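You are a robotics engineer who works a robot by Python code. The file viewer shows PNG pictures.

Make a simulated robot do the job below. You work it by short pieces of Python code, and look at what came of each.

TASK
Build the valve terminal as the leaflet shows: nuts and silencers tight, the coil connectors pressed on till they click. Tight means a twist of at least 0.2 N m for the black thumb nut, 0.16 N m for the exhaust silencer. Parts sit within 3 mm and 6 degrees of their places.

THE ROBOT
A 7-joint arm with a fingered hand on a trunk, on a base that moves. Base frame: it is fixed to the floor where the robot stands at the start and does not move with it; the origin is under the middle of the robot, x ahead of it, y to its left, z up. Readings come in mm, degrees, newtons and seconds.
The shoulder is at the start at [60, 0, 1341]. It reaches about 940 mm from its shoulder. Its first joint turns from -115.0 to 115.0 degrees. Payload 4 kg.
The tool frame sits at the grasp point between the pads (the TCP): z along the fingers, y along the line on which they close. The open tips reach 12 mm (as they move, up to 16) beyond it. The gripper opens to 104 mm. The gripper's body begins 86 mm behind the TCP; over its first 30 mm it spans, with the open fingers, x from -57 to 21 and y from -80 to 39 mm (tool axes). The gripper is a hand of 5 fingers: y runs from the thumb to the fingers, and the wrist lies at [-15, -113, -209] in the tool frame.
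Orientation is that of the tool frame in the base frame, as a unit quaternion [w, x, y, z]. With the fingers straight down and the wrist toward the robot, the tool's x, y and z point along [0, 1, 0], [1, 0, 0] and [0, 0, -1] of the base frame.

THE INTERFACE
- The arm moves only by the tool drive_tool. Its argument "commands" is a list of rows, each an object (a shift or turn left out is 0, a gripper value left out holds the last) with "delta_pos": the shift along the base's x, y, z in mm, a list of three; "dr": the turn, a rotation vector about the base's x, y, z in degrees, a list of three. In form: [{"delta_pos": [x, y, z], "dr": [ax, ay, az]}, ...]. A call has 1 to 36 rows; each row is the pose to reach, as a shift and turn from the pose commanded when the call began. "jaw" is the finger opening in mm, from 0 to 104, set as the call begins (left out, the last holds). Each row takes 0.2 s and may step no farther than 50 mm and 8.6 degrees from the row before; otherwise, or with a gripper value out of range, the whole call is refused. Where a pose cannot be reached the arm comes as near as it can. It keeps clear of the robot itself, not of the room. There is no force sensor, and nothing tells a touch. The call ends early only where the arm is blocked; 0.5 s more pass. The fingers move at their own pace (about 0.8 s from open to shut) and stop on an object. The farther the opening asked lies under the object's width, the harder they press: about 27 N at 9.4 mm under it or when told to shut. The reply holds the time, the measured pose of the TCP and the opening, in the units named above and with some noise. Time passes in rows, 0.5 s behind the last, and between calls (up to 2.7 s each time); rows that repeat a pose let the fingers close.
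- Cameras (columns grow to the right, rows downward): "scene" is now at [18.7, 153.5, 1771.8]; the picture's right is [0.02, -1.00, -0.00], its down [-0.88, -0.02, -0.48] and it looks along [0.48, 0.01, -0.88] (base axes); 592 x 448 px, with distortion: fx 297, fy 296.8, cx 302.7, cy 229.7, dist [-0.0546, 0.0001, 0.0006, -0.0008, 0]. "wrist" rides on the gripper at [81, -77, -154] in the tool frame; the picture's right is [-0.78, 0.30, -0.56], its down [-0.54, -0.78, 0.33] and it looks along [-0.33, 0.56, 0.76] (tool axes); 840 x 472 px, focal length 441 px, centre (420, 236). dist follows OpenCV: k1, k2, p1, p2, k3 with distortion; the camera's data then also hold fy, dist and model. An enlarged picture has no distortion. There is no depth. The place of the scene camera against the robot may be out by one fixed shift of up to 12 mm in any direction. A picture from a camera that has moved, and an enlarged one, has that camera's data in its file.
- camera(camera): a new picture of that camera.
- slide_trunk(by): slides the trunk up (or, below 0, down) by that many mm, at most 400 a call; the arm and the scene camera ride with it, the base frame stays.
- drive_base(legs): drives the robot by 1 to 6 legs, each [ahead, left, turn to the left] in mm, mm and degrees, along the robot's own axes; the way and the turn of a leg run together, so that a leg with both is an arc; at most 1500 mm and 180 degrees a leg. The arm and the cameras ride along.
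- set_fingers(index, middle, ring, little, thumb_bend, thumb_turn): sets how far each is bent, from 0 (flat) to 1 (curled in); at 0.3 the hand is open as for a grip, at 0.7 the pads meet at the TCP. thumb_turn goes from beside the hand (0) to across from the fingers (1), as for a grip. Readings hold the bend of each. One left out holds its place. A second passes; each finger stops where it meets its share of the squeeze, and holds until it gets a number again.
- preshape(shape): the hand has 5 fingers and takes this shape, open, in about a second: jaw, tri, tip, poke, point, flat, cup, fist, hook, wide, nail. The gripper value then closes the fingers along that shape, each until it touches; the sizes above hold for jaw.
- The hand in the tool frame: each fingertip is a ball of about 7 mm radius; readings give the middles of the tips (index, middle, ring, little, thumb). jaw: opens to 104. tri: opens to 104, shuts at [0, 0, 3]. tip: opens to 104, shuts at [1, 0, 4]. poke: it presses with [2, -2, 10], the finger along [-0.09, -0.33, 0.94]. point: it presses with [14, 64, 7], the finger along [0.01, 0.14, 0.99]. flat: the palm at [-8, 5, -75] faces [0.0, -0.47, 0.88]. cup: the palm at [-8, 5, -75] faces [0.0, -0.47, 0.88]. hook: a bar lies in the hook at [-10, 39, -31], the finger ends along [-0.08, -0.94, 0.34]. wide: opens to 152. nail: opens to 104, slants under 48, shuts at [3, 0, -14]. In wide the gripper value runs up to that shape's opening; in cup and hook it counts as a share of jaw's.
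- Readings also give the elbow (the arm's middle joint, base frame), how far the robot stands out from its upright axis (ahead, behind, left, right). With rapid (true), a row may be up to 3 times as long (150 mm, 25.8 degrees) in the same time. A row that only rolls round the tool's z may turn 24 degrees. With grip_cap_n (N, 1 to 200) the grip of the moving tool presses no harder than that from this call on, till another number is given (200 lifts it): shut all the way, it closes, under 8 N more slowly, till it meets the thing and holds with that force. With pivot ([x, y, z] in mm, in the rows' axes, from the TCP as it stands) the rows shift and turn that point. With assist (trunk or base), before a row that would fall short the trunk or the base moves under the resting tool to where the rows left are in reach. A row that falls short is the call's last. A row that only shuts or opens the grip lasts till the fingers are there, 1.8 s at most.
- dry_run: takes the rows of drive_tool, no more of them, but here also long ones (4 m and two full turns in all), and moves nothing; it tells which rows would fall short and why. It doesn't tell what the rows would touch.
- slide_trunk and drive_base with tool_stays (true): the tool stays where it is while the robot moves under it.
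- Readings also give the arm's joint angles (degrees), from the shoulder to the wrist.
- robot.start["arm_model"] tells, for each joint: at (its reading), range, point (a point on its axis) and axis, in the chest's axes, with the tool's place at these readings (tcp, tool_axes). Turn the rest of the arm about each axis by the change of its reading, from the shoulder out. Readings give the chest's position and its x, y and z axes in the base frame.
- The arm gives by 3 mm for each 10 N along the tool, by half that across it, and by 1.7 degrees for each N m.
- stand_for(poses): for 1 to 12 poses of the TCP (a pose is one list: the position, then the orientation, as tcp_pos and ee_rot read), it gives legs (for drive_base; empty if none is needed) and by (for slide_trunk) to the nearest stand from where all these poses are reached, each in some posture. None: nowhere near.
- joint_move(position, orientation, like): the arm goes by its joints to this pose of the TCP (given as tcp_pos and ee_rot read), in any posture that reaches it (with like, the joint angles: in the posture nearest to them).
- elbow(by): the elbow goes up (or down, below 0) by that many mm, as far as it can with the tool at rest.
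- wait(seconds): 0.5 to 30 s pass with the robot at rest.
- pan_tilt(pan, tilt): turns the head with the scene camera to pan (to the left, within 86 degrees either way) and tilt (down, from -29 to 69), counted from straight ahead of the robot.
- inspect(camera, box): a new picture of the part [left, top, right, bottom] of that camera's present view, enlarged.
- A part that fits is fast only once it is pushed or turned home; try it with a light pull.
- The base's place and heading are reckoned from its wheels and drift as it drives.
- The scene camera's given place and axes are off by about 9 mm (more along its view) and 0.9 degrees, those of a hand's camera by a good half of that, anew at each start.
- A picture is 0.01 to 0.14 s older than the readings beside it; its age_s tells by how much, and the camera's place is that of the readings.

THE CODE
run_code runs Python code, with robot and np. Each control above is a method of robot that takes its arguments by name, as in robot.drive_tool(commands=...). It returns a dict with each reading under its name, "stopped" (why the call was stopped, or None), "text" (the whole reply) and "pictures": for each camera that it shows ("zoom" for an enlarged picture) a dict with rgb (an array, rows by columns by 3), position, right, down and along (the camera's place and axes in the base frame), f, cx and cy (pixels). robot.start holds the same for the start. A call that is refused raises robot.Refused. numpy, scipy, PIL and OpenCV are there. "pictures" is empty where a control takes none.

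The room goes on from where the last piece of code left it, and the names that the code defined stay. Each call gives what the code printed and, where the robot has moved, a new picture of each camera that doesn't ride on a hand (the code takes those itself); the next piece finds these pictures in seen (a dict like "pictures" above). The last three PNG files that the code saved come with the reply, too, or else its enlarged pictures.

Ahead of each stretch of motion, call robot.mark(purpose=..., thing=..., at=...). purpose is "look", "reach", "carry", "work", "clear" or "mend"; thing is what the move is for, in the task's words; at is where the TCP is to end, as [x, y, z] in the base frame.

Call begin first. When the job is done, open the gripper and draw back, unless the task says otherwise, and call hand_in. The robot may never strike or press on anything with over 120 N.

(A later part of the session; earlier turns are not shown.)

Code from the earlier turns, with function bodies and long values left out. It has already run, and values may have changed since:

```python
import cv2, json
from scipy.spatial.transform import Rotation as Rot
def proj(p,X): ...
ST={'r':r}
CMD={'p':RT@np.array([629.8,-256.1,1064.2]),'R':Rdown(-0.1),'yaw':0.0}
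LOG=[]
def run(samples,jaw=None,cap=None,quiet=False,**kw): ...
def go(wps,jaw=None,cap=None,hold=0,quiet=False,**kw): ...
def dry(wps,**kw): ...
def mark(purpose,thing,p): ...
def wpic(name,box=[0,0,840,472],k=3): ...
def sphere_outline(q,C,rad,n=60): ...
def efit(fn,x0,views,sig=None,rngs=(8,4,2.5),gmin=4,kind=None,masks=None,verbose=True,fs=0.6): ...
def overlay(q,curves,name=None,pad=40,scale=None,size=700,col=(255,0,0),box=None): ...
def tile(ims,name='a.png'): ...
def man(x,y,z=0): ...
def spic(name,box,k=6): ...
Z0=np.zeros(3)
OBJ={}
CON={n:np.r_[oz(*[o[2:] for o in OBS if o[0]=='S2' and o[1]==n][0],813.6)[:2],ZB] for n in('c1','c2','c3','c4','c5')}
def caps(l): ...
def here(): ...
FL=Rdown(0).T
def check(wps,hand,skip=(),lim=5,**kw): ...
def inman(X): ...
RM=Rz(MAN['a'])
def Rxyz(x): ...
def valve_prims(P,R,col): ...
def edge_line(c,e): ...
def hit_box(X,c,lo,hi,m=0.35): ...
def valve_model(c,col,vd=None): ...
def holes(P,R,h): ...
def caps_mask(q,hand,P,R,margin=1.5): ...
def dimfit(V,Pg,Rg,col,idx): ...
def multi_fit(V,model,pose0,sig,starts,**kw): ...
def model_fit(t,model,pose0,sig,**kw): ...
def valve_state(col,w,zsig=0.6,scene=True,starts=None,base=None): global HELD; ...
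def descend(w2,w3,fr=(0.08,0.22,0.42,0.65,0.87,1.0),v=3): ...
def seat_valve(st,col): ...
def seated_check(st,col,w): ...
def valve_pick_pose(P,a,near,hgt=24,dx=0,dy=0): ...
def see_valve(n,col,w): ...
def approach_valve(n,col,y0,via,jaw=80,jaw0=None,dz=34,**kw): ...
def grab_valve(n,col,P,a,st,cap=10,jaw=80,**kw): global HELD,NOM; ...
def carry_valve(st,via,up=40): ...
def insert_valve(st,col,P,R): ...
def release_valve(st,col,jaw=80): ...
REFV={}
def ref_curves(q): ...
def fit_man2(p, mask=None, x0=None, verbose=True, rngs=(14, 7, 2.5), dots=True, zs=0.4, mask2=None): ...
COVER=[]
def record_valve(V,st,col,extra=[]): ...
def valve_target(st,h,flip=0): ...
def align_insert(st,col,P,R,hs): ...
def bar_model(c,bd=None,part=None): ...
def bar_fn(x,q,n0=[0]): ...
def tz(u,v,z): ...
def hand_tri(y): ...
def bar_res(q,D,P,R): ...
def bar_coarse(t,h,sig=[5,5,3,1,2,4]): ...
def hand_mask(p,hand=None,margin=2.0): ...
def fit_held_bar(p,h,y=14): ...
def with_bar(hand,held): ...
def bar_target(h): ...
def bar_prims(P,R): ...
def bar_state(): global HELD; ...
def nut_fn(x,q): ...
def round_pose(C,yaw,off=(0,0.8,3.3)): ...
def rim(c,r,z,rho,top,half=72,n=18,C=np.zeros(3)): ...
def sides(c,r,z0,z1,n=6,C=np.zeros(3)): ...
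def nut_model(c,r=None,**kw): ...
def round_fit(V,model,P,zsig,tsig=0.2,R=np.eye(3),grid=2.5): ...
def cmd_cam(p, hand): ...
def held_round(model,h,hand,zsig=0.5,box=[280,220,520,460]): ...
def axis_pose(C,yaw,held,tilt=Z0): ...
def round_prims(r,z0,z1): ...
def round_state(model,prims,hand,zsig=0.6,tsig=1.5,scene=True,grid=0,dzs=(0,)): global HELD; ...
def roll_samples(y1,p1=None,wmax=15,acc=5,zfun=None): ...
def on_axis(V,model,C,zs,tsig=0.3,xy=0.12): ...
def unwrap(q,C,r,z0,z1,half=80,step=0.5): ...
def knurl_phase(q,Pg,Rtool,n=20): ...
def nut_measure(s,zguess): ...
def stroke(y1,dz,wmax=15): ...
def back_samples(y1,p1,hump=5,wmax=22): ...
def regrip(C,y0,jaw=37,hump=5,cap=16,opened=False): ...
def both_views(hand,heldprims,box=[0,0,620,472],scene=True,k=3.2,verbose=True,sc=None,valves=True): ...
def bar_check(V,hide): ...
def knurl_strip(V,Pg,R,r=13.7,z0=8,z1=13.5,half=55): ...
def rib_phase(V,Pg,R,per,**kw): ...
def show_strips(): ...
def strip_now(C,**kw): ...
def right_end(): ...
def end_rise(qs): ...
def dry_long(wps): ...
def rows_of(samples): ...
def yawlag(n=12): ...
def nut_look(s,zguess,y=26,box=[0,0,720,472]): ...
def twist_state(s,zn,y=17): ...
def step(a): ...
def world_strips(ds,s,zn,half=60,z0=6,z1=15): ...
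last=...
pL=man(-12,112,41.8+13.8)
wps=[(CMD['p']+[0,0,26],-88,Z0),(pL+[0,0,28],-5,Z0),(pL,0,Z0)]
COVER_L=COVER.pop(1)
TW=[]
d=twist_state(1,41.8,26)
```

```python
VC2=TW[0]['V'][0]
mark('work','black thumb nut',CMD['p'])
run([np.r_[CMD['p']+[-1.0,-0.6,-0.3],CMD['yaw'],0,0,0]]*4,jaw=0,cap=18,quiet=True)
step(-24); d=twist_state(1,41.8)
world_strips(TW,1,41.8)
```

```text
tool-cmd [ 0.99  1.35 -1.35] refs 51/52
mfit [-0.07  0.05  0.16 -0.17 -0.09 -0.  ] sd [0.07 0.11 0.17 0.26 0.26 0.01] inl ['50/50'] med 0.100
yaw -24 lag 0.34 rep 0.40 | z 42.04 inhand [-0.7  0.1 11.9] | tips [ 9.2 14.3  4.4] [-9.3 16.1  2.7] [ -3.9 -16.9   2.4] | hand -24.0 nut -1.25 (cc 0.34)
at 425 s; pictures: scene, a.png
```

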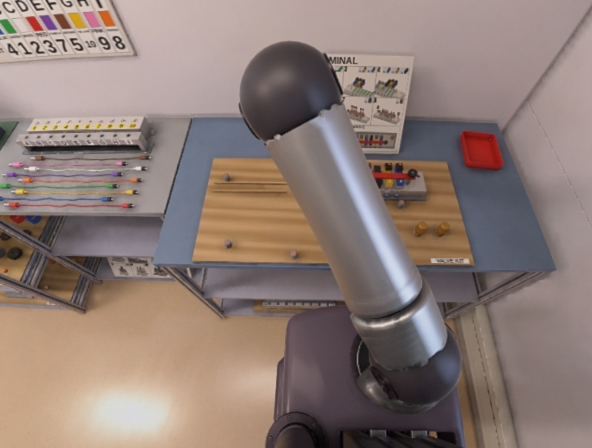

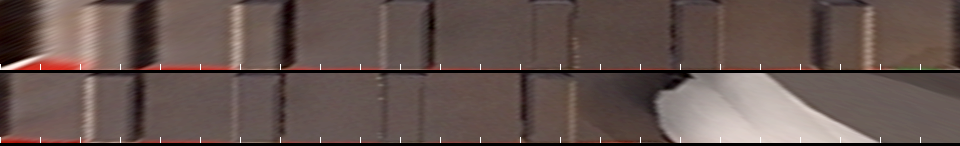

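```python
run([np.r_[CMD['p'],CMD['yaw']+a,0,0,0] for a in (0,-3,-6,-9)],jaw=0,cap=25,quiet=True); d=twist_state(1,41.9)
world_strips(TW,1,41.8)
```

```text
tool-cmd [ 0.57  0.84 -1.62] refs 57/66
mfit [-0.01  0.05  0.09 -0.1  -0.04 -0.  ] sd [0.07 0.11 0.16 0.26 0.26 0.01] inl ['49/49'] med 0.102
yaw -33 lag 0.53 rep 0.57 | z 41.78 inhand [ 0.1  0.4 11.9] | tips [ 9.7 13.9  5.4] [-9.3 16.1  2.7] [ -3.9 -16.9   2.4] | hand -9.0 nut -7.25 (cc 0.84)
at 426 s; pictures: scene, a.png
```

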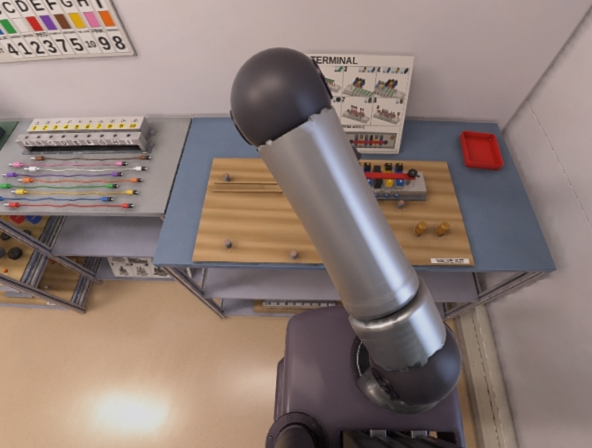

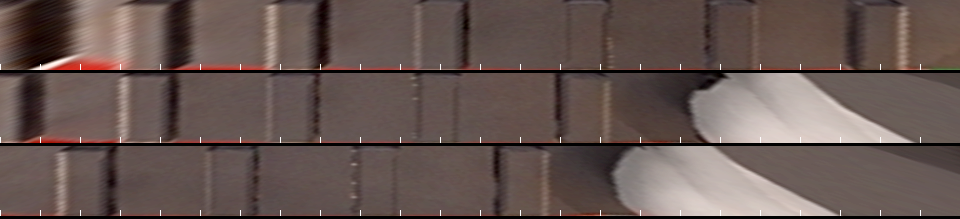

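```python
step(-11); d=twist_state(1,41.8)
world_strips(TW,1,41.8)
```

```text
tool-cmd [-0.12  0.36 -2.01] refs 54/74
mfit [ 0.01  0.02  0.01  0.06 -0.09 -0.  ] sd [0.07 0.11 0.17 0.26 0.25 0.01] inl ['51/51'] med 0.110
yaw -44 lag 0.59 rep 0.61 | z 41.19 inhand [ 1.   0.6 12.1] | tips [ 7.8 15.2  4.3] [-9.1 13.6  2.9] [ -2.  -16.4   1.8] | hand -11.0 nut -14.00 (cc 0.59)
at 427 s; pictures: scene, a.png
```

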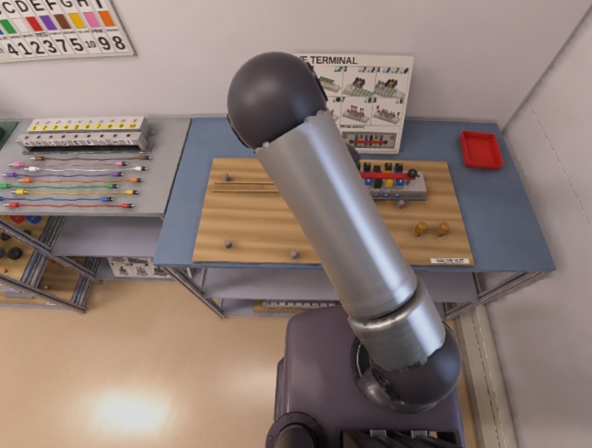

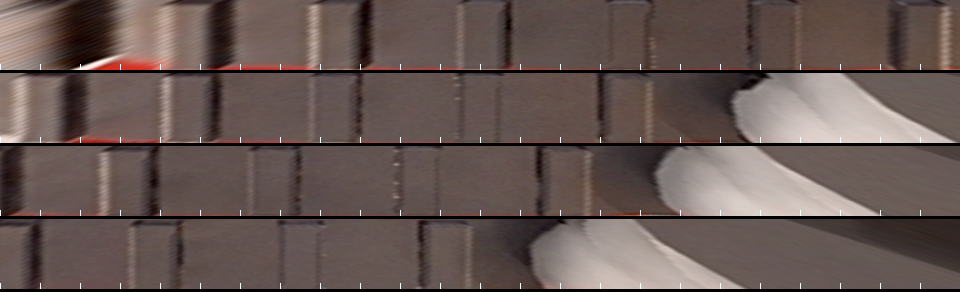

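```python
step(-22); d=twist_state(1,41.7)
world_strips(TW[-3:],1,41.7)
```

```text
tool-cmd [ 3.68  0.61 -1.34] refs 123/178
mfit [ 0.08 -0.04 -0.03  0.08  0.09  0.  ] sd [0.08 0.11 0.18 0.29 0.27 0.01] inl ['16/16'] med 0.068
yaw -66 lag 0.34 rep 0.39 | z 41.66 inhand [-2.2 -1.  12.3] | tips [6.6 9.4 2.9] [-8.5 11.5  2.1] [14.9 -4.  -2. ] | hand -22.0 nut 4.00 (cc 0.30)
at 429 s; pictures: scene, a.png
```

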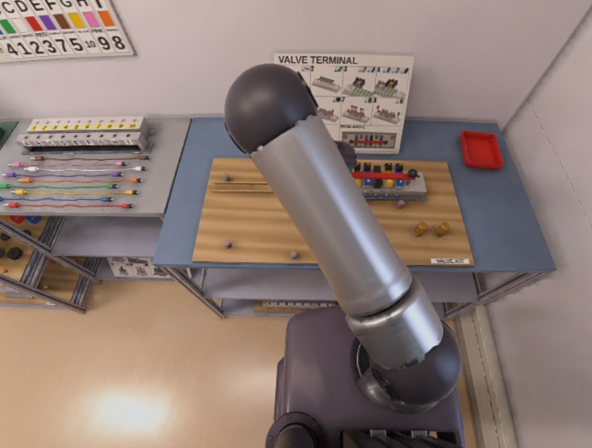

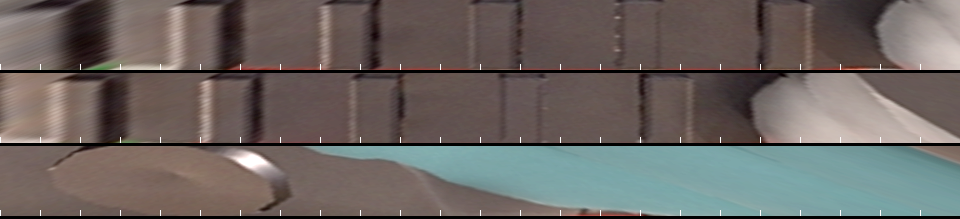

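```python
mark('mend','black thumb nut',CMD['p'])
run([here()]*2,jaw=37,cap=200,quiet=True); TW2=TW; TW=[]; d=twist_state(1,41.7,26)
tile([ST['im_w'],d['crop']])
```

```text
tool-cmd [ 0.62  0.94 -1.21] refs 178/234
mfit [ 0.02  0.05  0.05 -0.   -0.06 -0.  ] sd [0.07 0.1  0.14 0.24 0.25 0.01] inl ['78/78'] med 0.081
yaw -66 lag -0.04 rep -0.02 | z 41.63 inhand [ 0.3  0.4 12.5] | tips [ 8.9 25.5  3.6] [-9.1 25.9  4.2] [ -0.4 -26.3   3.2] |
at 431 s; pictures: scene, a.png
```

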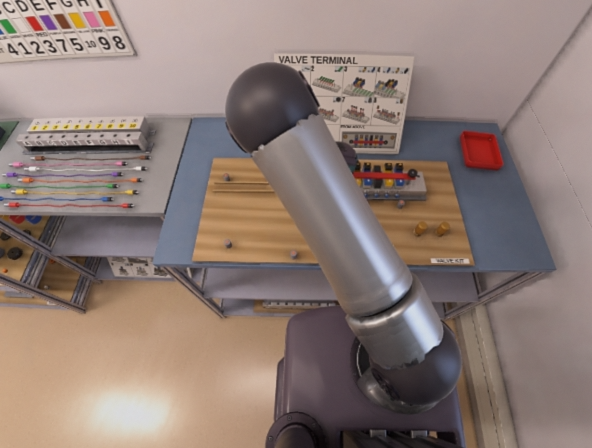

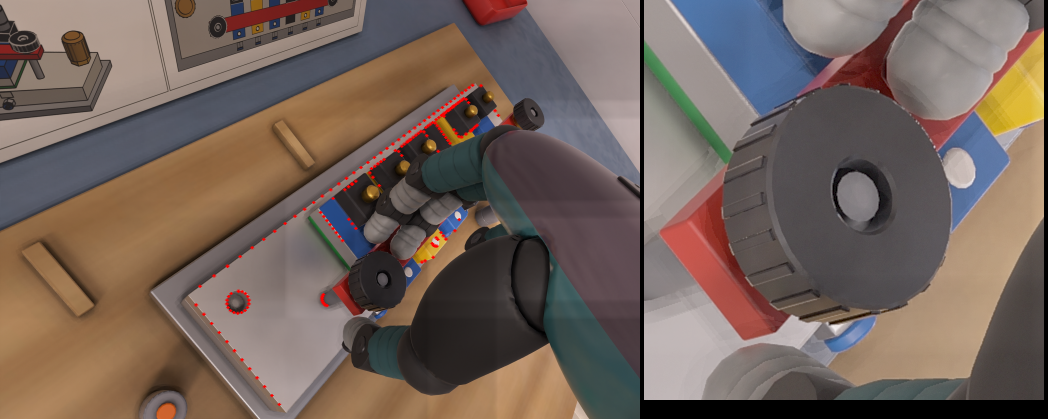

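```python
mark('work','black thumb nut',CMD['p'])
run([here()]*3,jaw=0,cap=18,quiet=True)
step(-26); d=twist_state(1,41.7)
world_strips(TW,1,41.7)
```

```text
tool-cmd [ 2.2   1.33 -1.42] refs 204/331
mfit [ 0.02  0.04  0.04 -0.02 -0.04  0.  ] sd [0.1  0.09 0.16 0.26 0.25 0.01] inl ['48/48'] med 0.064
yaw -92 lag 0.19 rep 0.25 | z 41.63 inhand [-1.2  0.6 12.3] | tips [ 8.9 10.5  2.5] [-8.7 13.7  3.4] [ -5.5 -14.4   1.6] | hand -26.0 nut -0.75 (cc 0.34)
at 435 s; pictures: scene, a.png
```

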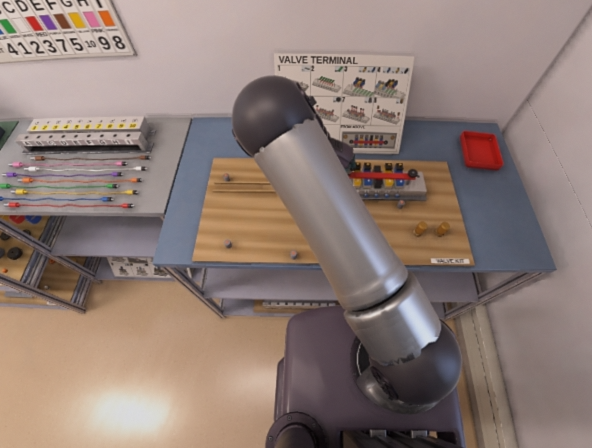

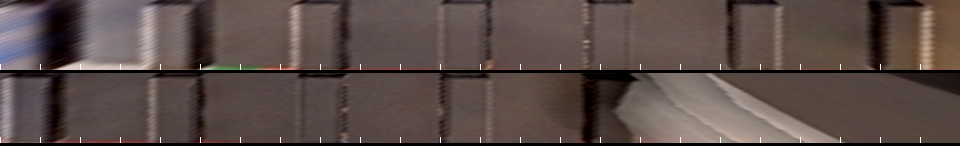

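```python
mark('clear','black thumb nut',CMD['p'])
run([here()]*2,jaw=37,cap=200,quiet=True); d=twist_state(1,41.7,26)
print('spring back',TW[-2]['lag']-TW[-1]['lag'],'deg; rot',np.degrees(Rot.from_matrix(TW[-2]['R']@TW[-1]['R'].T).as_rotvec()),'shift',TW[-1]['R'].T@(TW[-2]['P']-TW[-1]['P']))
world_strips(TW,1,41.7)
```

```text
tool-cmd [ 1.49  0.53 -1.04] refs 201/324
mfit [ 0.06  0.05  0.1  -0.09  0.    0.  ] sd [0.09 0.08 0.14 0.24 0.24 0.01] inl ['80/80'] med 0.091
yaw -92 lag -0.14 rep -0.12 | z 41.59 inhand [-0.4 -0.3 12.7] | tips [ 9.3 26.1  3.5] [-8.5 25.1  3.7] [  0.2 -26.6   2.1] | hand 0.0 nut 0.25 (cc 0.88)
spring back 0.33547965967093774 deg; rot [-0.04 -0.12  0.34] shift [ 0.68 -0.83  0.38]
at 436 s; pictures: scene, a.png
```

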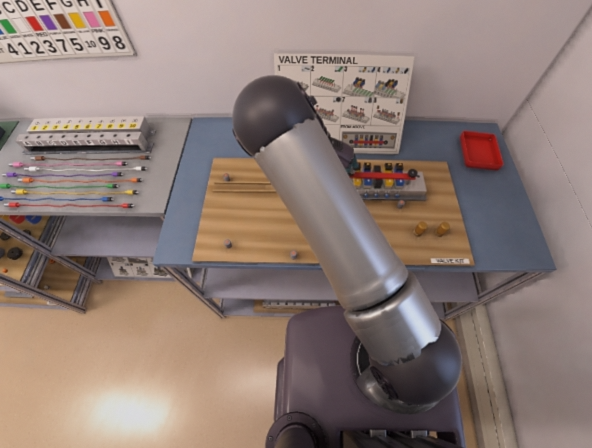

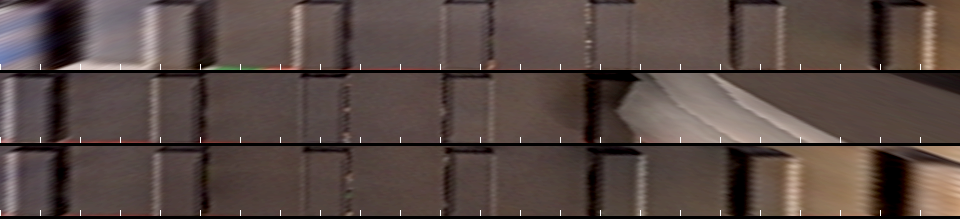

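```python
COVER.append(COVER_L)
def gam(im,g=0.7): return (255*(im/255.)**g).astype(np.uint8)
c=proj(VC2,np.array([600.2,-154.6,800]))[0].astype(int); a=VC2['rgb'][c[1]-150:c[1]+150,c[0]-150:c[0]+150]
p=wpic('tmp',[0,0,840,472],k=1)
s=spic('tmpS',[270,50,420,160])
tile([cv2.resize(gam(a),None,fx=2,fy=2,interpolation=cv2.INTER_CUBIC),p['rgb']])
print(CON)
```

```text
{'c1': array([617.76,  99.76, 788.8 ]), 'c2': array([ 600.22, -154.62,  788.8 ]), 'c3': array([ 528.51, -448.91,  788.8 ]), 'c4': array([381.83,  60.39, 788.8 ]), 'c5': array([ 353.07, -127.47,  788.8 ])}
at 436 s; pictures: a.png
```

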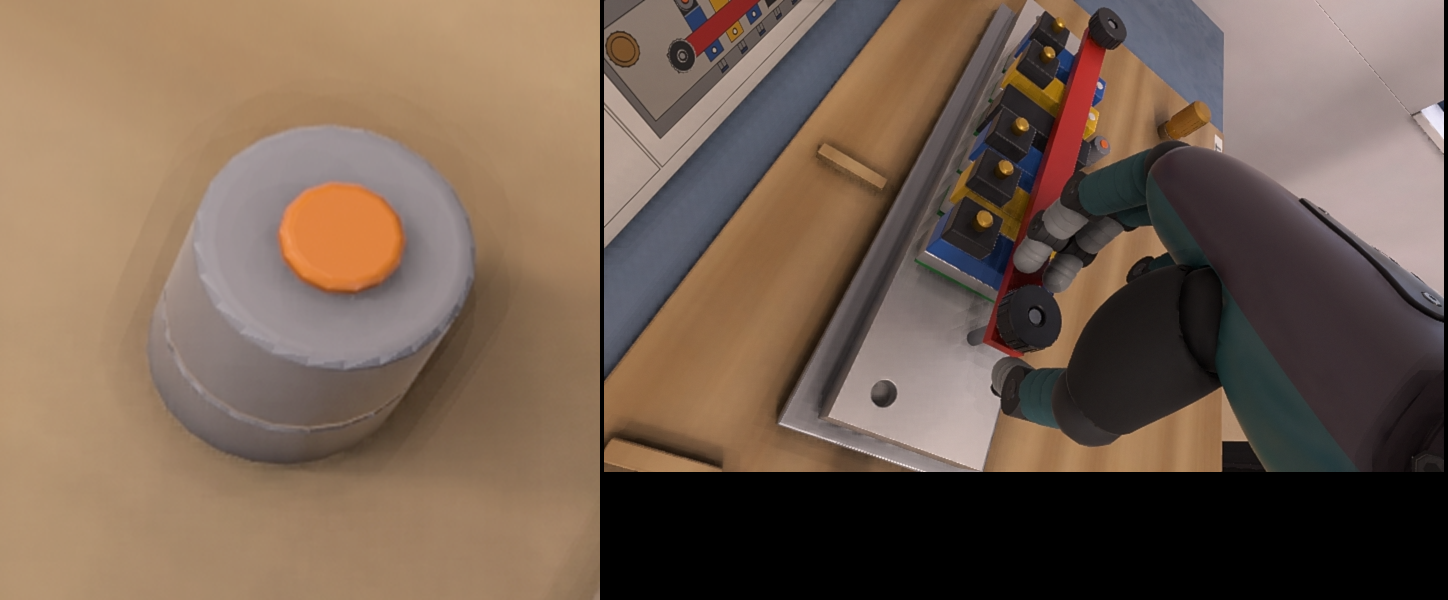

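```python
Vs=[TW2[i]['V'][0] for i in (0,1,2,3)]
ims=[]
for q in Vs:
    c=proj(q,np.array([600.2,-154.6,800]))[0].astype(int); print(c,q['position']); ims.append(gam(q['rgb'][max(0,c[1]-150):c[1]+150,c[0]-150:c[0]+150]))
tile(ims)
```

```text
[719 853] [ 510.84 -163.52 1031.28]
[ 584 1085] [ 548.46 -139.96 1030.28]
[ 553 1190] [ 564.85 -135.48 1029.84]
[ 538 1330] [ 585.68 -133.14 1028.97]
at 436 s; pictures: a.png
```

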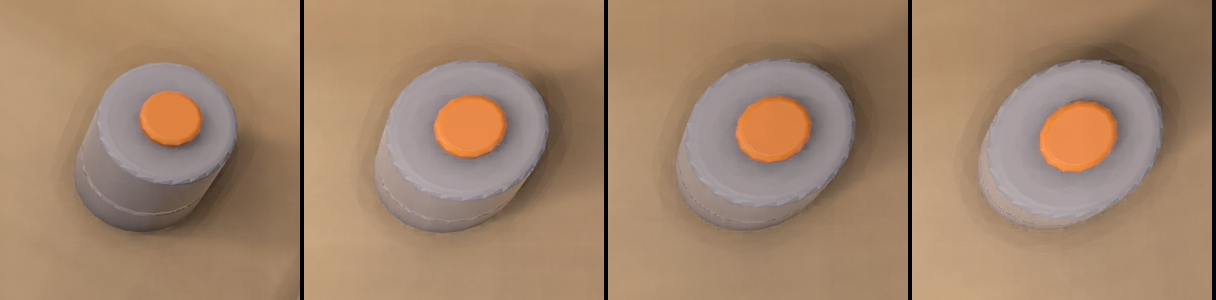

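```python
def orange_c(q,X,win=150):
    c=proj(q,np.array(X,float))[0].astype(int); x0,y0=max(0,c[0]-win),max(0,c[1]-win); a=q['rgb'][y0:c[1]+win,x0:c[0]+win].astype(float)
    m=((a[...,0]-a[...,2])/(a.sum(2)+1)>0.43)&(a[...,0]>90)&(a[...,1]<0.6*a[...,0])&(a[...,1]>0.25*a[...,0]); n,lab=cv2.connectedComponents(m.astype(np.uint8)); 
    if n<2: return None
    m=lab==np.bincount(lab[m]).argmax(); yy,xx=np.nonzero(m); return xx.mean()+x0,yy.mean()+y0,m.sum()
def rayq(q,u,v):
    d=q['along']+q['right']*(u-q['cx'])/q['f']+q['down']*(v-q['cy'])/q['f']; return d/np.linalg.norm(d)
A=np.zeros((3,3));b=np.zeros(3)
for q in Vs:
    o=orange_c(q,[600.2,-154.6,812]); d=rayq(q,*o[:2]); M=np.eye(3)-np.outer(d,d); A+=M; b+=M@q['position']; print(o)
L=np.linalg.solve(A,b); print('LED',L)
CD=dict(r=9.0,h=22,rl=4.0,hl=23.5)
def con_model(c,**kw):
    d=dict(CD,**kw); r=d['r']
    return [rim(c,r,d['h'],0.6,True,80,22),rim(c,r,0,0.6,False,70,20)]+sides(c,r,2,d['h']-2,6)+[rim(c,d['rl'],d['hl'],0.4,True,85,12),rim(c,d['rl'],d['h'],0.05,False,70,10)],[]
def fn(x,q):
    C=x[:3]; return [k+C for k in con_model(q['position']-C,r=x[3],h=x[4],rl=x[5],hl=x[6])[0]]
x=efit(fn,[L[0],L[1],788.8,9,L[2]-789.8,4,L[2]-788.3],Vs,sig=[3,3,1.0,2,3,1,3],rngs=(14,8,4,2.5))
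ims=[]
for q in Vs:
    c=proj(q,x[:3]+[0,0,12])[0].astype(int); ims.append(overlay(q,[np.vstack(fn(x,q))],box=[c[0]-130,c[1]-130,c[0]+130,c[1]+130],size=440))
tile(ims)
```

```text
(np.float64(739.4233490566038), np.float64(821.9147012578617), np.int64(2544))
(np.float64(599.982748364069), np.float64(1061.1038072575848), np.int64(3362))
(np.float64(568.1797722342733), np.float64(1168.9262472885032), np.int64(3688))
(np.float64(553.9242839352428), np.float64(1315.9392278953924), np.int64(4015))
LED [ 600.44 -155.01  813.37]
fit [ 600.45 -155.05  788.29    8.92   24.36    3.86   25.98] sd [0.02 0.01 0.11 0.01 0.13 0.02 0.13] n,inl,med [(76, 49, 0.65), (76, 69, 0.44), (76, 64, 0.45), (76, 49, 0.9)]
at 436 s; pictures: a.png
```

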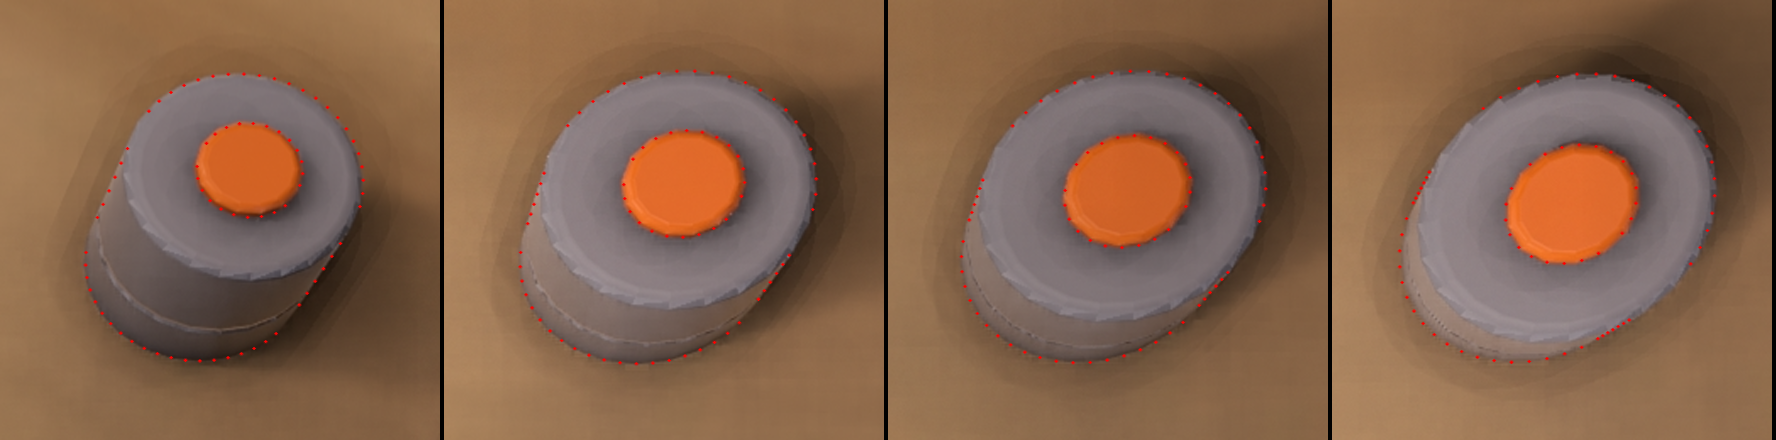

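```python
CD.update(r=8.95,h=24.2,rl=3.87,hl=25.8); CON['c2']=np.array([600.45,-155.05,788.4])
print({k:(inman(v[0]) if isinstance(v,tuple) else v) for k,v in REFV.items()})
print(OBJ['c2'],OBJ['v1'],FL)
g=round_pose(CON['c2']+[-0.6,-0.6,16.5],0,(0,0,3.5))
wps=[(CMD['p']+[0,0,24],-92,Z0),(np.r_[g[0][:2]+[0,-8],CMD['p'][2]+16],-20,Z0),(g[0]+[0,0,35],0,Z0),g]
dry(wps); print(check(wps,hand_tri(26),skip=['nL','c2']))
```

```text
{1: array([-0.66, 80.3 ,  3.52]), 2: array([-0.42, 47.78,  3.47]), 3: array([-0.62, 16.54,  3.52]), 4: array([ -0.52, -15.79,   3.56]), 5: array([ -0.57, -47.43,   4.02]), 6: array([ -0.84, -80.16,   4.26])}
[('cyl', array([ 600.22, -154.62,  801.3 ]), 0, (9, 12.5))] [('box', array([ 599.65, -278.34,  843.48]), np.float64(0.4586734073130998), (33, 10, 15)), ('box', array([ 621.65, -278.16,  864.68]), np.float64(0.4586734073130998), (11, 10, 6.2)), ('cyl', array([ 621.65, -278.16,  874.28]), 0, (4, 3.6))] [[-0.  1.  0.]
 [ 1.  0.  0.]
 [ 0.  0. -1.]]
rows 16 clearance {}
5
at 436 s; pictures: scene
```

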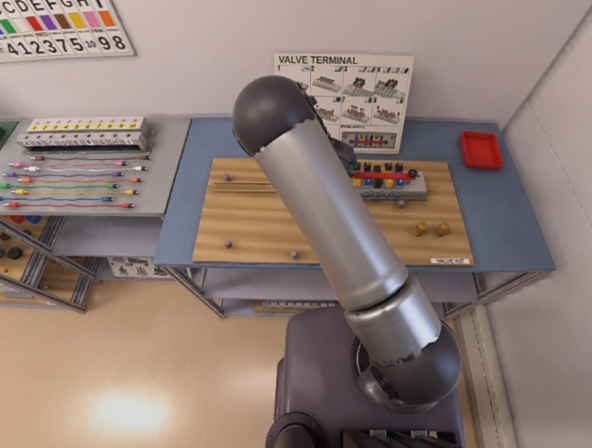

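```python
wps=[(CMD['p']+[0,0,30],-92,Z0),(np.r_[g[0][:2]+[0,-8],CMD['p'][2]+24],-20,Z0),(g[0]+[0,0,35],0,Z0),g]
print(dry(wps)[:300]); c=check(wps,hand_tri(26),skip=['c2']); assert c>2
mark('reach','coil connector',g[0]); go(wps)
def con_look(C,y=26,zsig=1.2):
    p=wpic('tmp',[200,120,560,472],k=3.5); q=cmd_cam(p,hand_tri(y))
    Pg,Rg=round_fit([q],con_model,np.array(C,float),zsig); print('connector in cmd frame',Pg,'in hand',CMD['R'].T@(Pg-CMD['p'])); tile(ST['dbgs']); return Pg
Pg=con_look(CON['c2']+[-0.6,-0.6,1])
```

```text
every row is in reach

rows 16 clearance {('nL', 'thD'): (3.6, (586, -247, 883, -92))}
t 439.9 cmd [ 599.85 -155.65  808.4 ] 0.0 err [-1.05  0.6  -1.7 ] [-0.34  0.6  -0.12] jaw 38.8 tips [9.3, 26.1, 3.5] [0.2, -26.6, 2.1] q [-42  62 -31  97 -41 -11  77]
mfit [ 0.07 -0.07 -0.18  0.11  0.07  0.  ] sd [0.14 0.15 0.31 0.16 0.15 0.01] inl ['76/76'] med 0.049
connector in cmd frame [ 598.87 -155.02  788.3 ] in hand [ 0.63 -0.98 20.1 ]
at 440 s; pictures: scene, a.png
```

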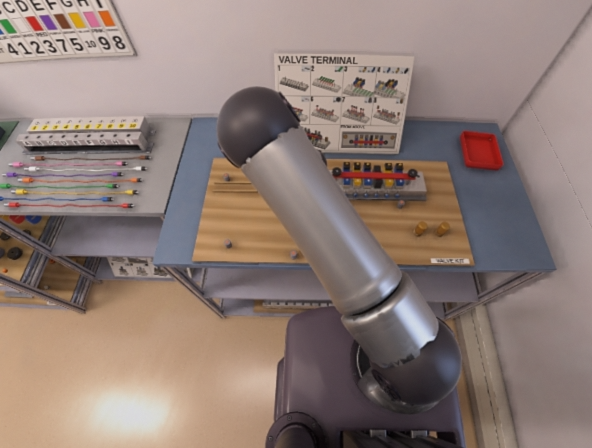

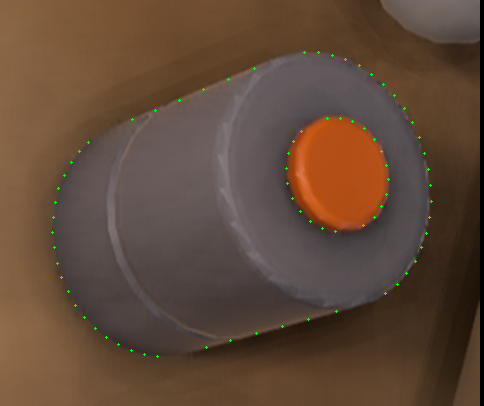

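```python
def con_close(Pg,cap=12,zt=18.6):
    tgt=Pg-CMD['R']@[0,0.3,zt]; tgt[2]=CMD['p'][2]+np.clip(tgt[2]-CMD['p'][2],-3,3)
    run([np.r_[tgt,CMD['yaw'],0,0,0]]*5,jaw=0,cap=cap)
    return held_round(con_model,(np.array([0,0.3,zt]),FL),hand_tri(13),zsig=0.8)
HELD=con_close(Pg); print(ST['r']['fingertips']); tile(ST['dbgs'])
```

```text
t 441.6 cmd [ 598.57 -155.02  806.9 ] 0.0 err [-0.92  0.2  -1.5 ] [-0.38  0.44 -0.12] jaw 9.6 tips [9.1, 8.9, 3.6] [-0.3, -18.4, 2.5] q [-42  63 -31  97 -40 -11  77]
mfit [ 0.01 -0.01 -0.    0.05  0.02 -0.  ] sd [0.18 0.2  0.44 0.28 0.27 0.01] inl ['44/44'] med 0.032
held [ 0.92 -2.47 18.54] tilt [-1.15  1.67]
[[9.1, 8.9, 3.6], [-8.2, 8.1, 4.0], [-25.5, -7.6, -56.4], [-36.7, -9.5, -61.4], [-0.3, -18.4, 2.5]]
at 442 s; pictures: scene, a.png
```

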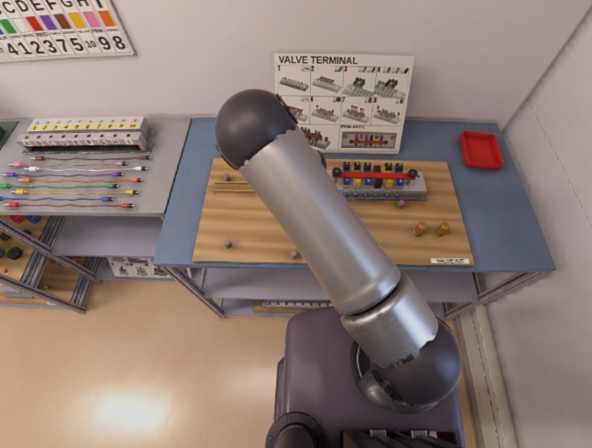

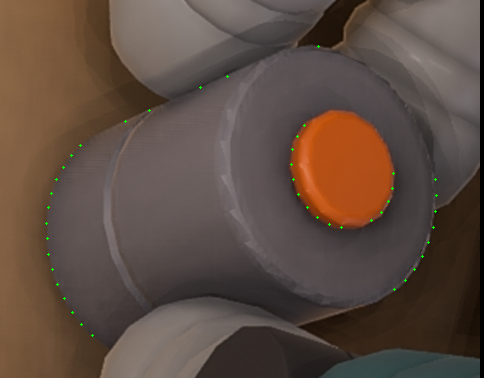

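```python
PV=[TW[0]['V'][0],TW[-1]['V'][0]]
print({k:OBJ['v%d'%k][-1] for k in (1,2,3,5,6)})
PIN={}; ims=[]
for st in (1,2,3,5,6):
    C0=man(REFV[st][0]+22,REFV[st][1],0)
    def fn(x,q):
        C=np.r_[x[:2],C0[2]]; c=q['position']-C
        return [k+C for k in [rim(c,x[3],x[2],1.0,True,75,14),rim(c,x[3],46.2,0.05,False,60,10)]+sides(c,x[3],47,51,4)]
    x=efit(fn,[C0[0],C0[1],53.3,3.9],PV,sig=[1,1,0.4,0.2],rngs=(6,4,2.5))
    PIN[st]=inman(np.r_[x[:2],C0[2]])[:2]; print(st,PIN[st],inman(C0)[:2])
    for q in PV:
        c=proj(q,C0+[0,0,50])[0].astype(int)
        try: ims.append(overlay(q,[np.vstack(fn(x,q))],box=[c[0]-60,max(0,c[1]-60),c[0]+60,c[1]+60],size=180))
        except Exception as e: print(e)
tile(ims)
```

```text
{1: ('cyl', array([ 621.65, -278.16,  874.28]), 0, (4, 3.6)), 2: ('cyl', array([ 621.91, -310.16,  874.28]), 0, (4, 3.6)), 3: ('cyl', array([ 622.17, -342.16,  874.28]), 0, (4, 3.6)), 5: ('cyl', array([ 622.68, -406.16,  874.28]), 0, (4, 3.6)), 6: ('cyl', array([ 622.93, -438.16,  874.28]), 0, (4, 3.6))}
Traceback (most recent call last):
  File "code156", line 5, in <module>
    C0=man(REFV[st][0]+22,REFV[st][1],0)
  File "code20", line 91, in man
    def man(x,y,z=0): return MAN['P']+Rz(MAN['a'])@np.array([x,y,z],float)
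                                                   ~~~~~~~~^^^^^^^^^^^^^^^
ValueError: setting an array element with a sequence. The requested array has an inhomogeneous shape after 1 dimensions. The detected shape was (3,) + inhomogeneous part.
at 442 s; pictures: none, as the robot has not moved
```

```python
PIN={}; ims=[]
for st in (1,2,3,5,6):
    v_=inman(REFV[st][0]); C0=man(v_[0]+22,v_[1],0)
    def fn(x,q):
        C=np.r_[x[:2],C0[2]]; c=q['position']-C
        return [k+C for k in [rim(c,x[3],x[2],1.0,True,75,14),rim(c,x[3],46.2,0.05,False,60,10)]+sides(c,x[3],47,51,4)]
    x=efit(fn,[C0[0],C0[1],53.3,3.9],PV,sig=[1,1,0.4,0.2],rngs=(6,4,2.5))
    PIN[st]=inman(np.r_[x[:2],C0[2]])[:2]; print(st,PIN[st],inman(C0)[:2])
    for q in PV:
        c=proj(q,C0+[0,0,50])[0].astype(int)
        try: ims.append(overlay(q,[np.vstack(fn(x,q))],box=[c[0]-60,max(0,c[1]-60),c[0]+60,c[1]+60],size=180))
        except Exception as e: print(e)
tile(ims)
```

```text
fit [ 621.83 -278.49   52.48    3.97] sd [0.02 0.05 0.09 0.02] n,inl,med [(32, 23, 0.72), (32, 23, 0.33)]
1 [22.17 79.67] [21.34 80.3 ]
fit [ 621.43 -310.22   52.83    3.86] sd [0.02 0.05 0.08 0.03] n,inl,med [(28, 25, 0.25), (32, 29, 0.44)]
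2 [21.52 47.95] [21.58 47.78]
fit [ 621.66 -341.17   52.78    3.91] sd [0.03 0.05 0.07 0.03] n,inl,med [(32, 30, 0.35), (32, 31, 0.26)]
3 [21.5 17. ] [21.38 16.54]
fit [ 622.09 -405.4    52.9     3.9 ] sd [0.03 0.07 0.07 0.03] n,inl,med [(32, 30, 0.56), (32, 27, 0.3)]
5 [ 21.42 -47.24] [ 21.43 -47.43]
fit [ 622.38 -438.37   52.57    3.85] sd [0.03 0.08 0.07 0.03] n,inl,med [(32, 26, 0.45), (32, 26, 0.43)]
6 [ 21.45 -80.2 ] [ 21.16 -80.16]
at 442 s; pictures: a.png
```

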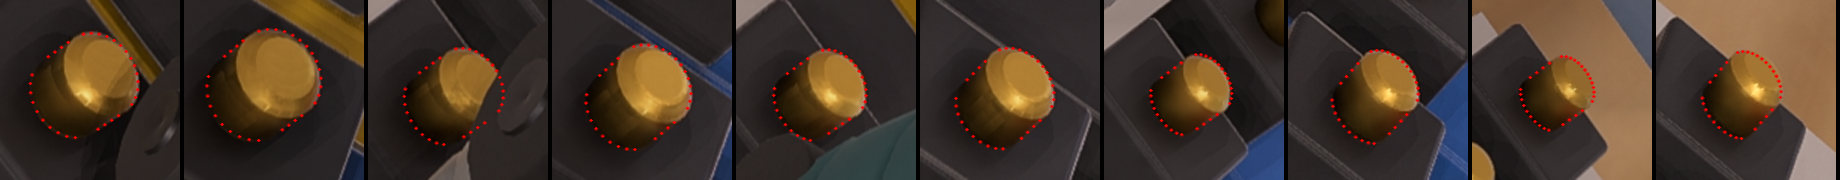

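```python
cprims=round_prims(9,0,25.8)
def con_carry(st,off=(-0.9,-0.5,0.6),yaw=0,via=None,zh=56.8):
    tgt=axis_pose(man(*PIN[st],zh)+off,yaw,HELD); p0=CMD['p']; zt=tgt[0][2]+10
    d=tgt[0][:2]-p0[:2]; u=d/np.linalg.norm(d)
    wps=[(p0+[0,0,30],CMD['yaw'],Z0)]+(via or [(np.r_[p0[:2]+u*min(25,0.2*np.linalg.norm(d)),zt],CMD['yaw']+0.2*(yaw-CMD['yaw']),Z0)])+[(tgt[0]+[0,0,10],yaw,Z0),tgt]
    hand=hand_tri(14); 
    print(dry(wps)[:60]); return wps,tgt
def held_caps(): return caps([('con',HELD[0]+[0,0,-6],HELD[0]+[0,0,-18],10.5)])
wps,tgt=con_carry(1); print(wps); check(wps,hand_tri(14),skip=['c2'])
```

```text
every row is in reach

[(array([ 598.57, -155.02,  836.9 ]), np.float64(0.0), array([0., 0., 0.])), (array([ 603.44, -179.54,  910.52]), np.float64(0.0), array([0., 0., 0.])), (array([ 623.4 , -279.91,  910.52]), 0, array([0., 0., 0.])), (array([ 623.4 , -279.91,  900.52]), 0, array([0., 0., 0.]))]
rows 8 clearance {}
at 442 s; pictures: scene
```

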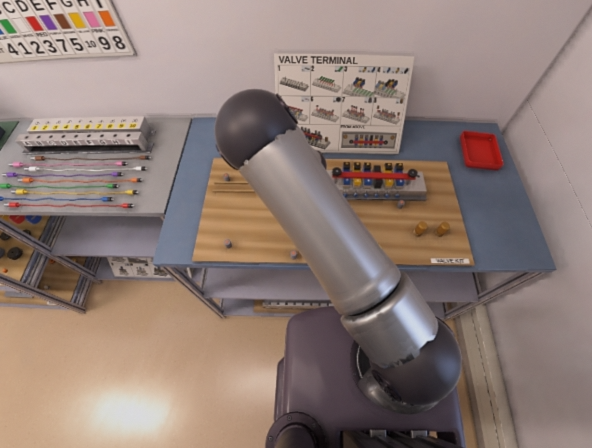

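```python
def with_con(hand):
    X=[HELD[0]+[8*np.cos(a),8*np.sin(a),-z] for a in np.radians(np.arange(0,360,30)) for z in (1,8,16,23)]+[HELD[0]+[0,0,-1]]
    return np.vstack([hand[0],X]),np.r_[hand[1],[1.]*len(X)],hand[2]+['con']*len(X)
c=check(wps,with_con(hand_tri(14)),skip=['c2'],v=32); assert c>3
del OBJ['c2']
mark('carry','coil connector',man(*PIN[1],46.2)-CMD['R']@HELD[0]); go(wps,v=32)
P,R,X=round_state(con_model,cprims,hand_tri(13),zsig=0.5,tsig=1.5,scene=True); print('off pin',X[:2]-PIN[1])
```

```text
rows 9 clearance {('v1', 'con'): (4.1, (623, -280, 901, 0))}
t 444.2 cmd [ 623.4  -279.91  900.52] 0.0 err [-1.53 -0.82 -0.82] [-0.38  0.44 -0.12] jaw 6.8 tips [9.1, 8.4, 3.5] [-0.1, -12.4, 2.5] q [ -7  44  -5 100 -56  -1  61]
man2 [ 2.21 -0.47  0.52 -0.07  0.01  0.06] sd [0.08 0.05 0.17] edges 86/125 dots 0
man2 [-0.07 -0.13  0.03 -0.   -0.01 -0.01] sd [0.32 0.11 0.36] edges 259/325 dots 0
tool-cmd [ 0.   -0.32 -0.76] refs 86/125
mfit [-0.55  0.39  0.64  1.    2.24 -0.  ] sd [0.14 0.1  0.23 0.31 0.3  0.01] inl ['34/34', '10/12'] med 0.055
part [21.07 80.52 58.55] lean [ 5.94 -3.57] held [ 2.63 -2.6  16.63] [-3.73  5.68]
off pin [-1.1   0.85]
at 444 s; pictures: scene, a.png
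```

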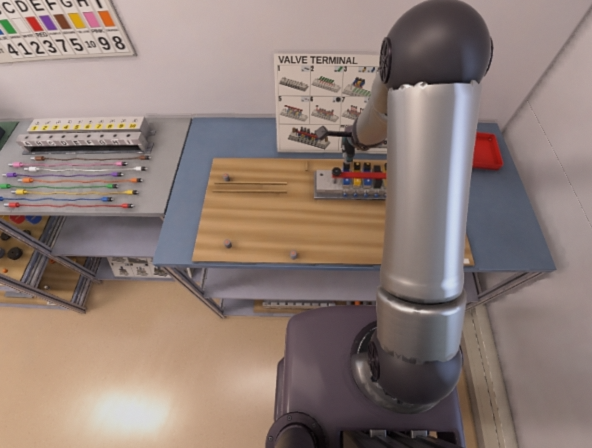

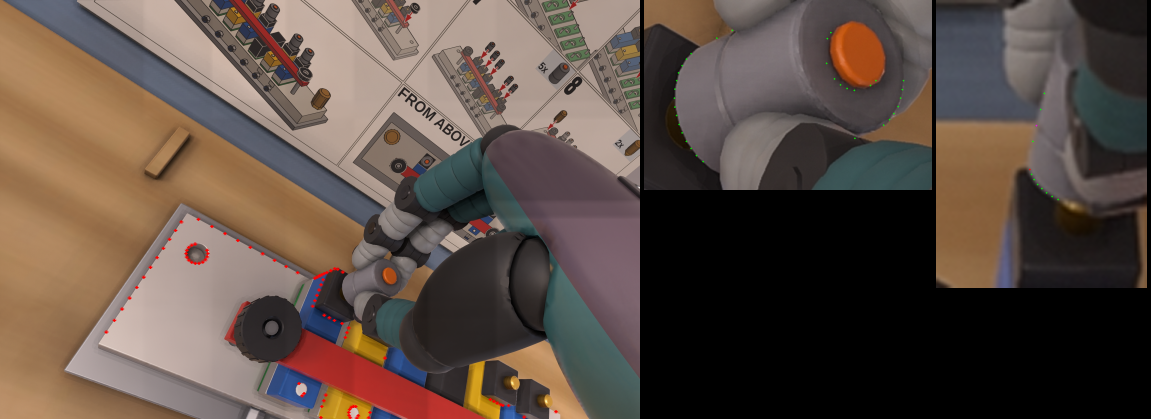

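```python
V=ST['V']; print(ST['r']['fingertips'],ST['r']['bend'])
def con_model(c,**kw):
    d=dict(CD,**kw); r=d['r']
    return [rim(c,r,d['h'],0.6,True,85,22),rim(c,r,0,0.6,False,75,20)]+sides(c,r,2,d['h']-2,8)+[rim(c,d['rl'],d['hl'],0.4,True,85,14),rim(c,d['rl'],d['h'],0.05,False,70,12)],[]
V2=[dict(V[0],mask=hand_mask_small) if False else V[0]]+V[1:]
q=V[0]; c=proj(q,P+R@[0,0,8])[0].astype(int); a=gam(q['rgb'][c[1]-230:c[1]+230,c[0]-230:c[0]+230]).copy(); m=q['mask'][c[1]-230:c[1]+230,c[0]-230:c[0]+230]; b=a.copy(); b[m]=b[m]//2
s=V[1]; c=proj(s,P+R@[0,0,8])[0].astype(int)
tile([cv2.resize(a,None,fx=1.5,fy=1.5),b,cv2.resize(gam(s['rgb'][c[1]-80:c[1]+80,c[0]-60:c[0]+60]),None,fx=4,fy=4,interpolation=cv2.INTER_CUBIC)])
```

```text
[[9.1, 8.4, 3.5], [-9.2, 5.5, 3.5], [-23.9, -5.2, -64.5], [-35.8, -6.4, -70.2], [-0.1, -12.4, 2.5]] [0.69, 0.7, 1.0, 1.0, 0.65, 1.0]
at 444 s; pictures: a.png
```

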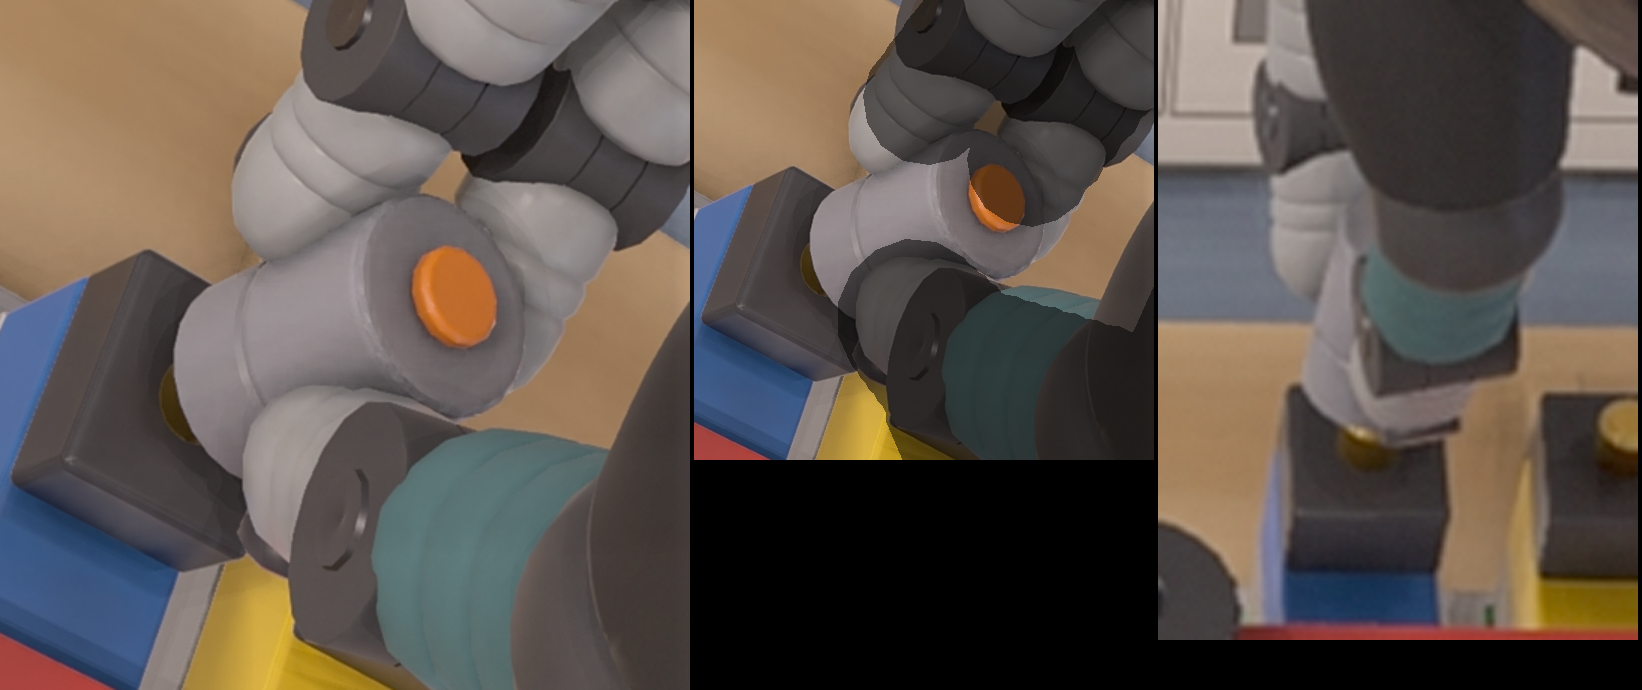

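```python
def sub_hand(h,pref):
    i=[k for k,n in enumerate(h[2]) if n.startswith(pref)]; return h[0][i],h[1][i],[h[2][k] for k in i]
def con_model(c,**kw):
    d=dict(CD,**kw); r=d['r']
    return [rim(c,r,d['h'],0.6,True,85,22),rim(c,r,0,0.6,False,75,20)]+sides(c,r,2,d['h']-2,8)+[rim(c,d['rl'],d['hl'],0.4,True,85,14),rim(c,d['rl'],d['h'],0.05,False,70,12)],[]
def con_state(y=13,zsig=2,tsig=8,scene=True,dzs=(0,),show=True):
    global HELD
    V,P,R=both_views(hand_tri(y),cprims,box=[0,0,720,472],k=3.5,scene=scene,verbose=False)
    V[0]['mask']=caps_mask(V[0],sub_hand(hand_tri(y+1.5),'th'),P,R); ST['V']=V
    return con_refit(V,P,R,zsig,tsig,dzs,show)
def con_refit(V,P,R,zsig=2,tsig=8,dzs=(0,),show=True):
    global HELD
    Pg,Rg=multi_fit(V,con_model,(P+R@HELD[0],R@HELD[1]),[3,3,zsig,tsig,tsig,.01],[[0,0,dz,a,b,0] for dz in dzs for a,b in((0,0),(4,0),(-4,0),(0,4),(0,-4))],rngs=(16,10,6,3.5))
    HELD=(R.T@(Pg-P),R.T@Rg); print('part',inman(Pg),'lean',np.degrees((RM.T@Rg[:,2])[:2]),'held',HELD[0],np.degrees(HELD[1][:2,2]))
    if show: tile(ST['dbgs'])
    ST['con']=(Pg,Rg); return P,R,inman(Pg)
V[0]['mask']=caps_mask(V[0],sub_hand(hand_tri(14.5),'th'),P,R)
P,R,X=con_refit(V,P,R,dzs=(0,1.5)); print('off pin',X[:2]-PIN[1])
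```

```text
mfit [-0.02  0.02  0.07  0.01 -0.05  0.  ] sd [0.14 0.08 0.21 0.26 0.29 0.01] inl ['35/35', '11/14'] med 0.044
part [20.5  80.89 59.16] lean [ 8.29 -5.13] held [ 3.   -3.18 16.03] [-5.27  8.06]
off pin [-1.68  1.22]
at 444 s; pictures: a.png
```

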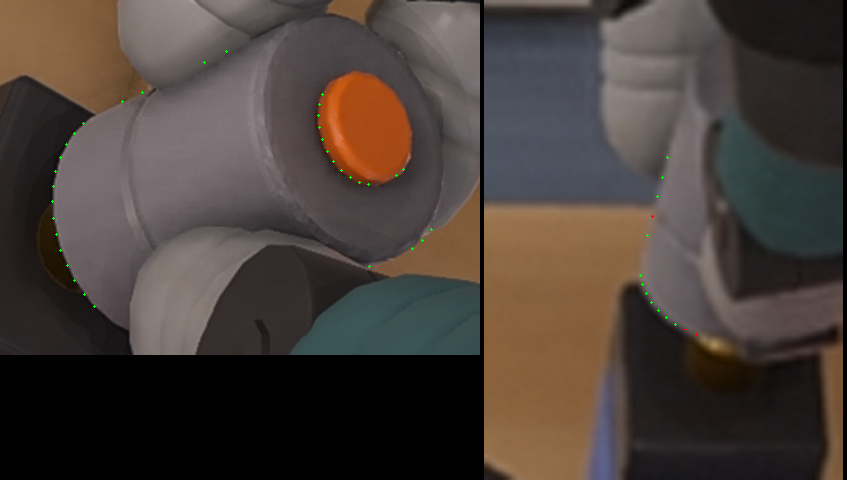

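```python
def thumb_mask(q,y,P,R,margin=0.8):
    H,W=q['rgb'].shape[:2]; m=np.zeros((H,W),np.uint8)
    for X,r_,nm in zip(*sub_hand(hand_tri(y),'th')): cv2.fillPoly(m,[sphere_outline(q,P+R@X,r_+margin,16).astype(np.int32)],1)
    return m>0
V[0]['mask']=thumb_mask(V[0],14.5,P,R)
q=V[0]; c=proj(q,P+R@[0,0,8])[0].astype(int); a=gam(q['rgb'][c[1]-230:c[1]+230,c[0]-230:c[0]+230]).copy(); m=q['mask'][c[1]-230:c[1]+230,c[0]-230:c[0]+230]; b=a.copy(); b[m]=b[m]//2
P,R,X=con_refit(V,P,R,dzs=(0,1.5,3),show=False); print('off pin',X[:2]-PIN[1]); tile([b]+ST['dbgs'])
```

```text
mfit [ 0.06 -0.04 -0.12  0.06  0.02  0.  ] sd [0.18 0.12 0.29 0.27 0.29 0.01] inl ['65/65', '8/14'] med 0.082
part [20.82 80.58 58.2 ] lean [ 8.54 -5.66] held [ 2.69 -2.85 16.99] [-5.79  8.31]
off pin [-1.36  0.91]
at 444 s; pictures: a.png
```

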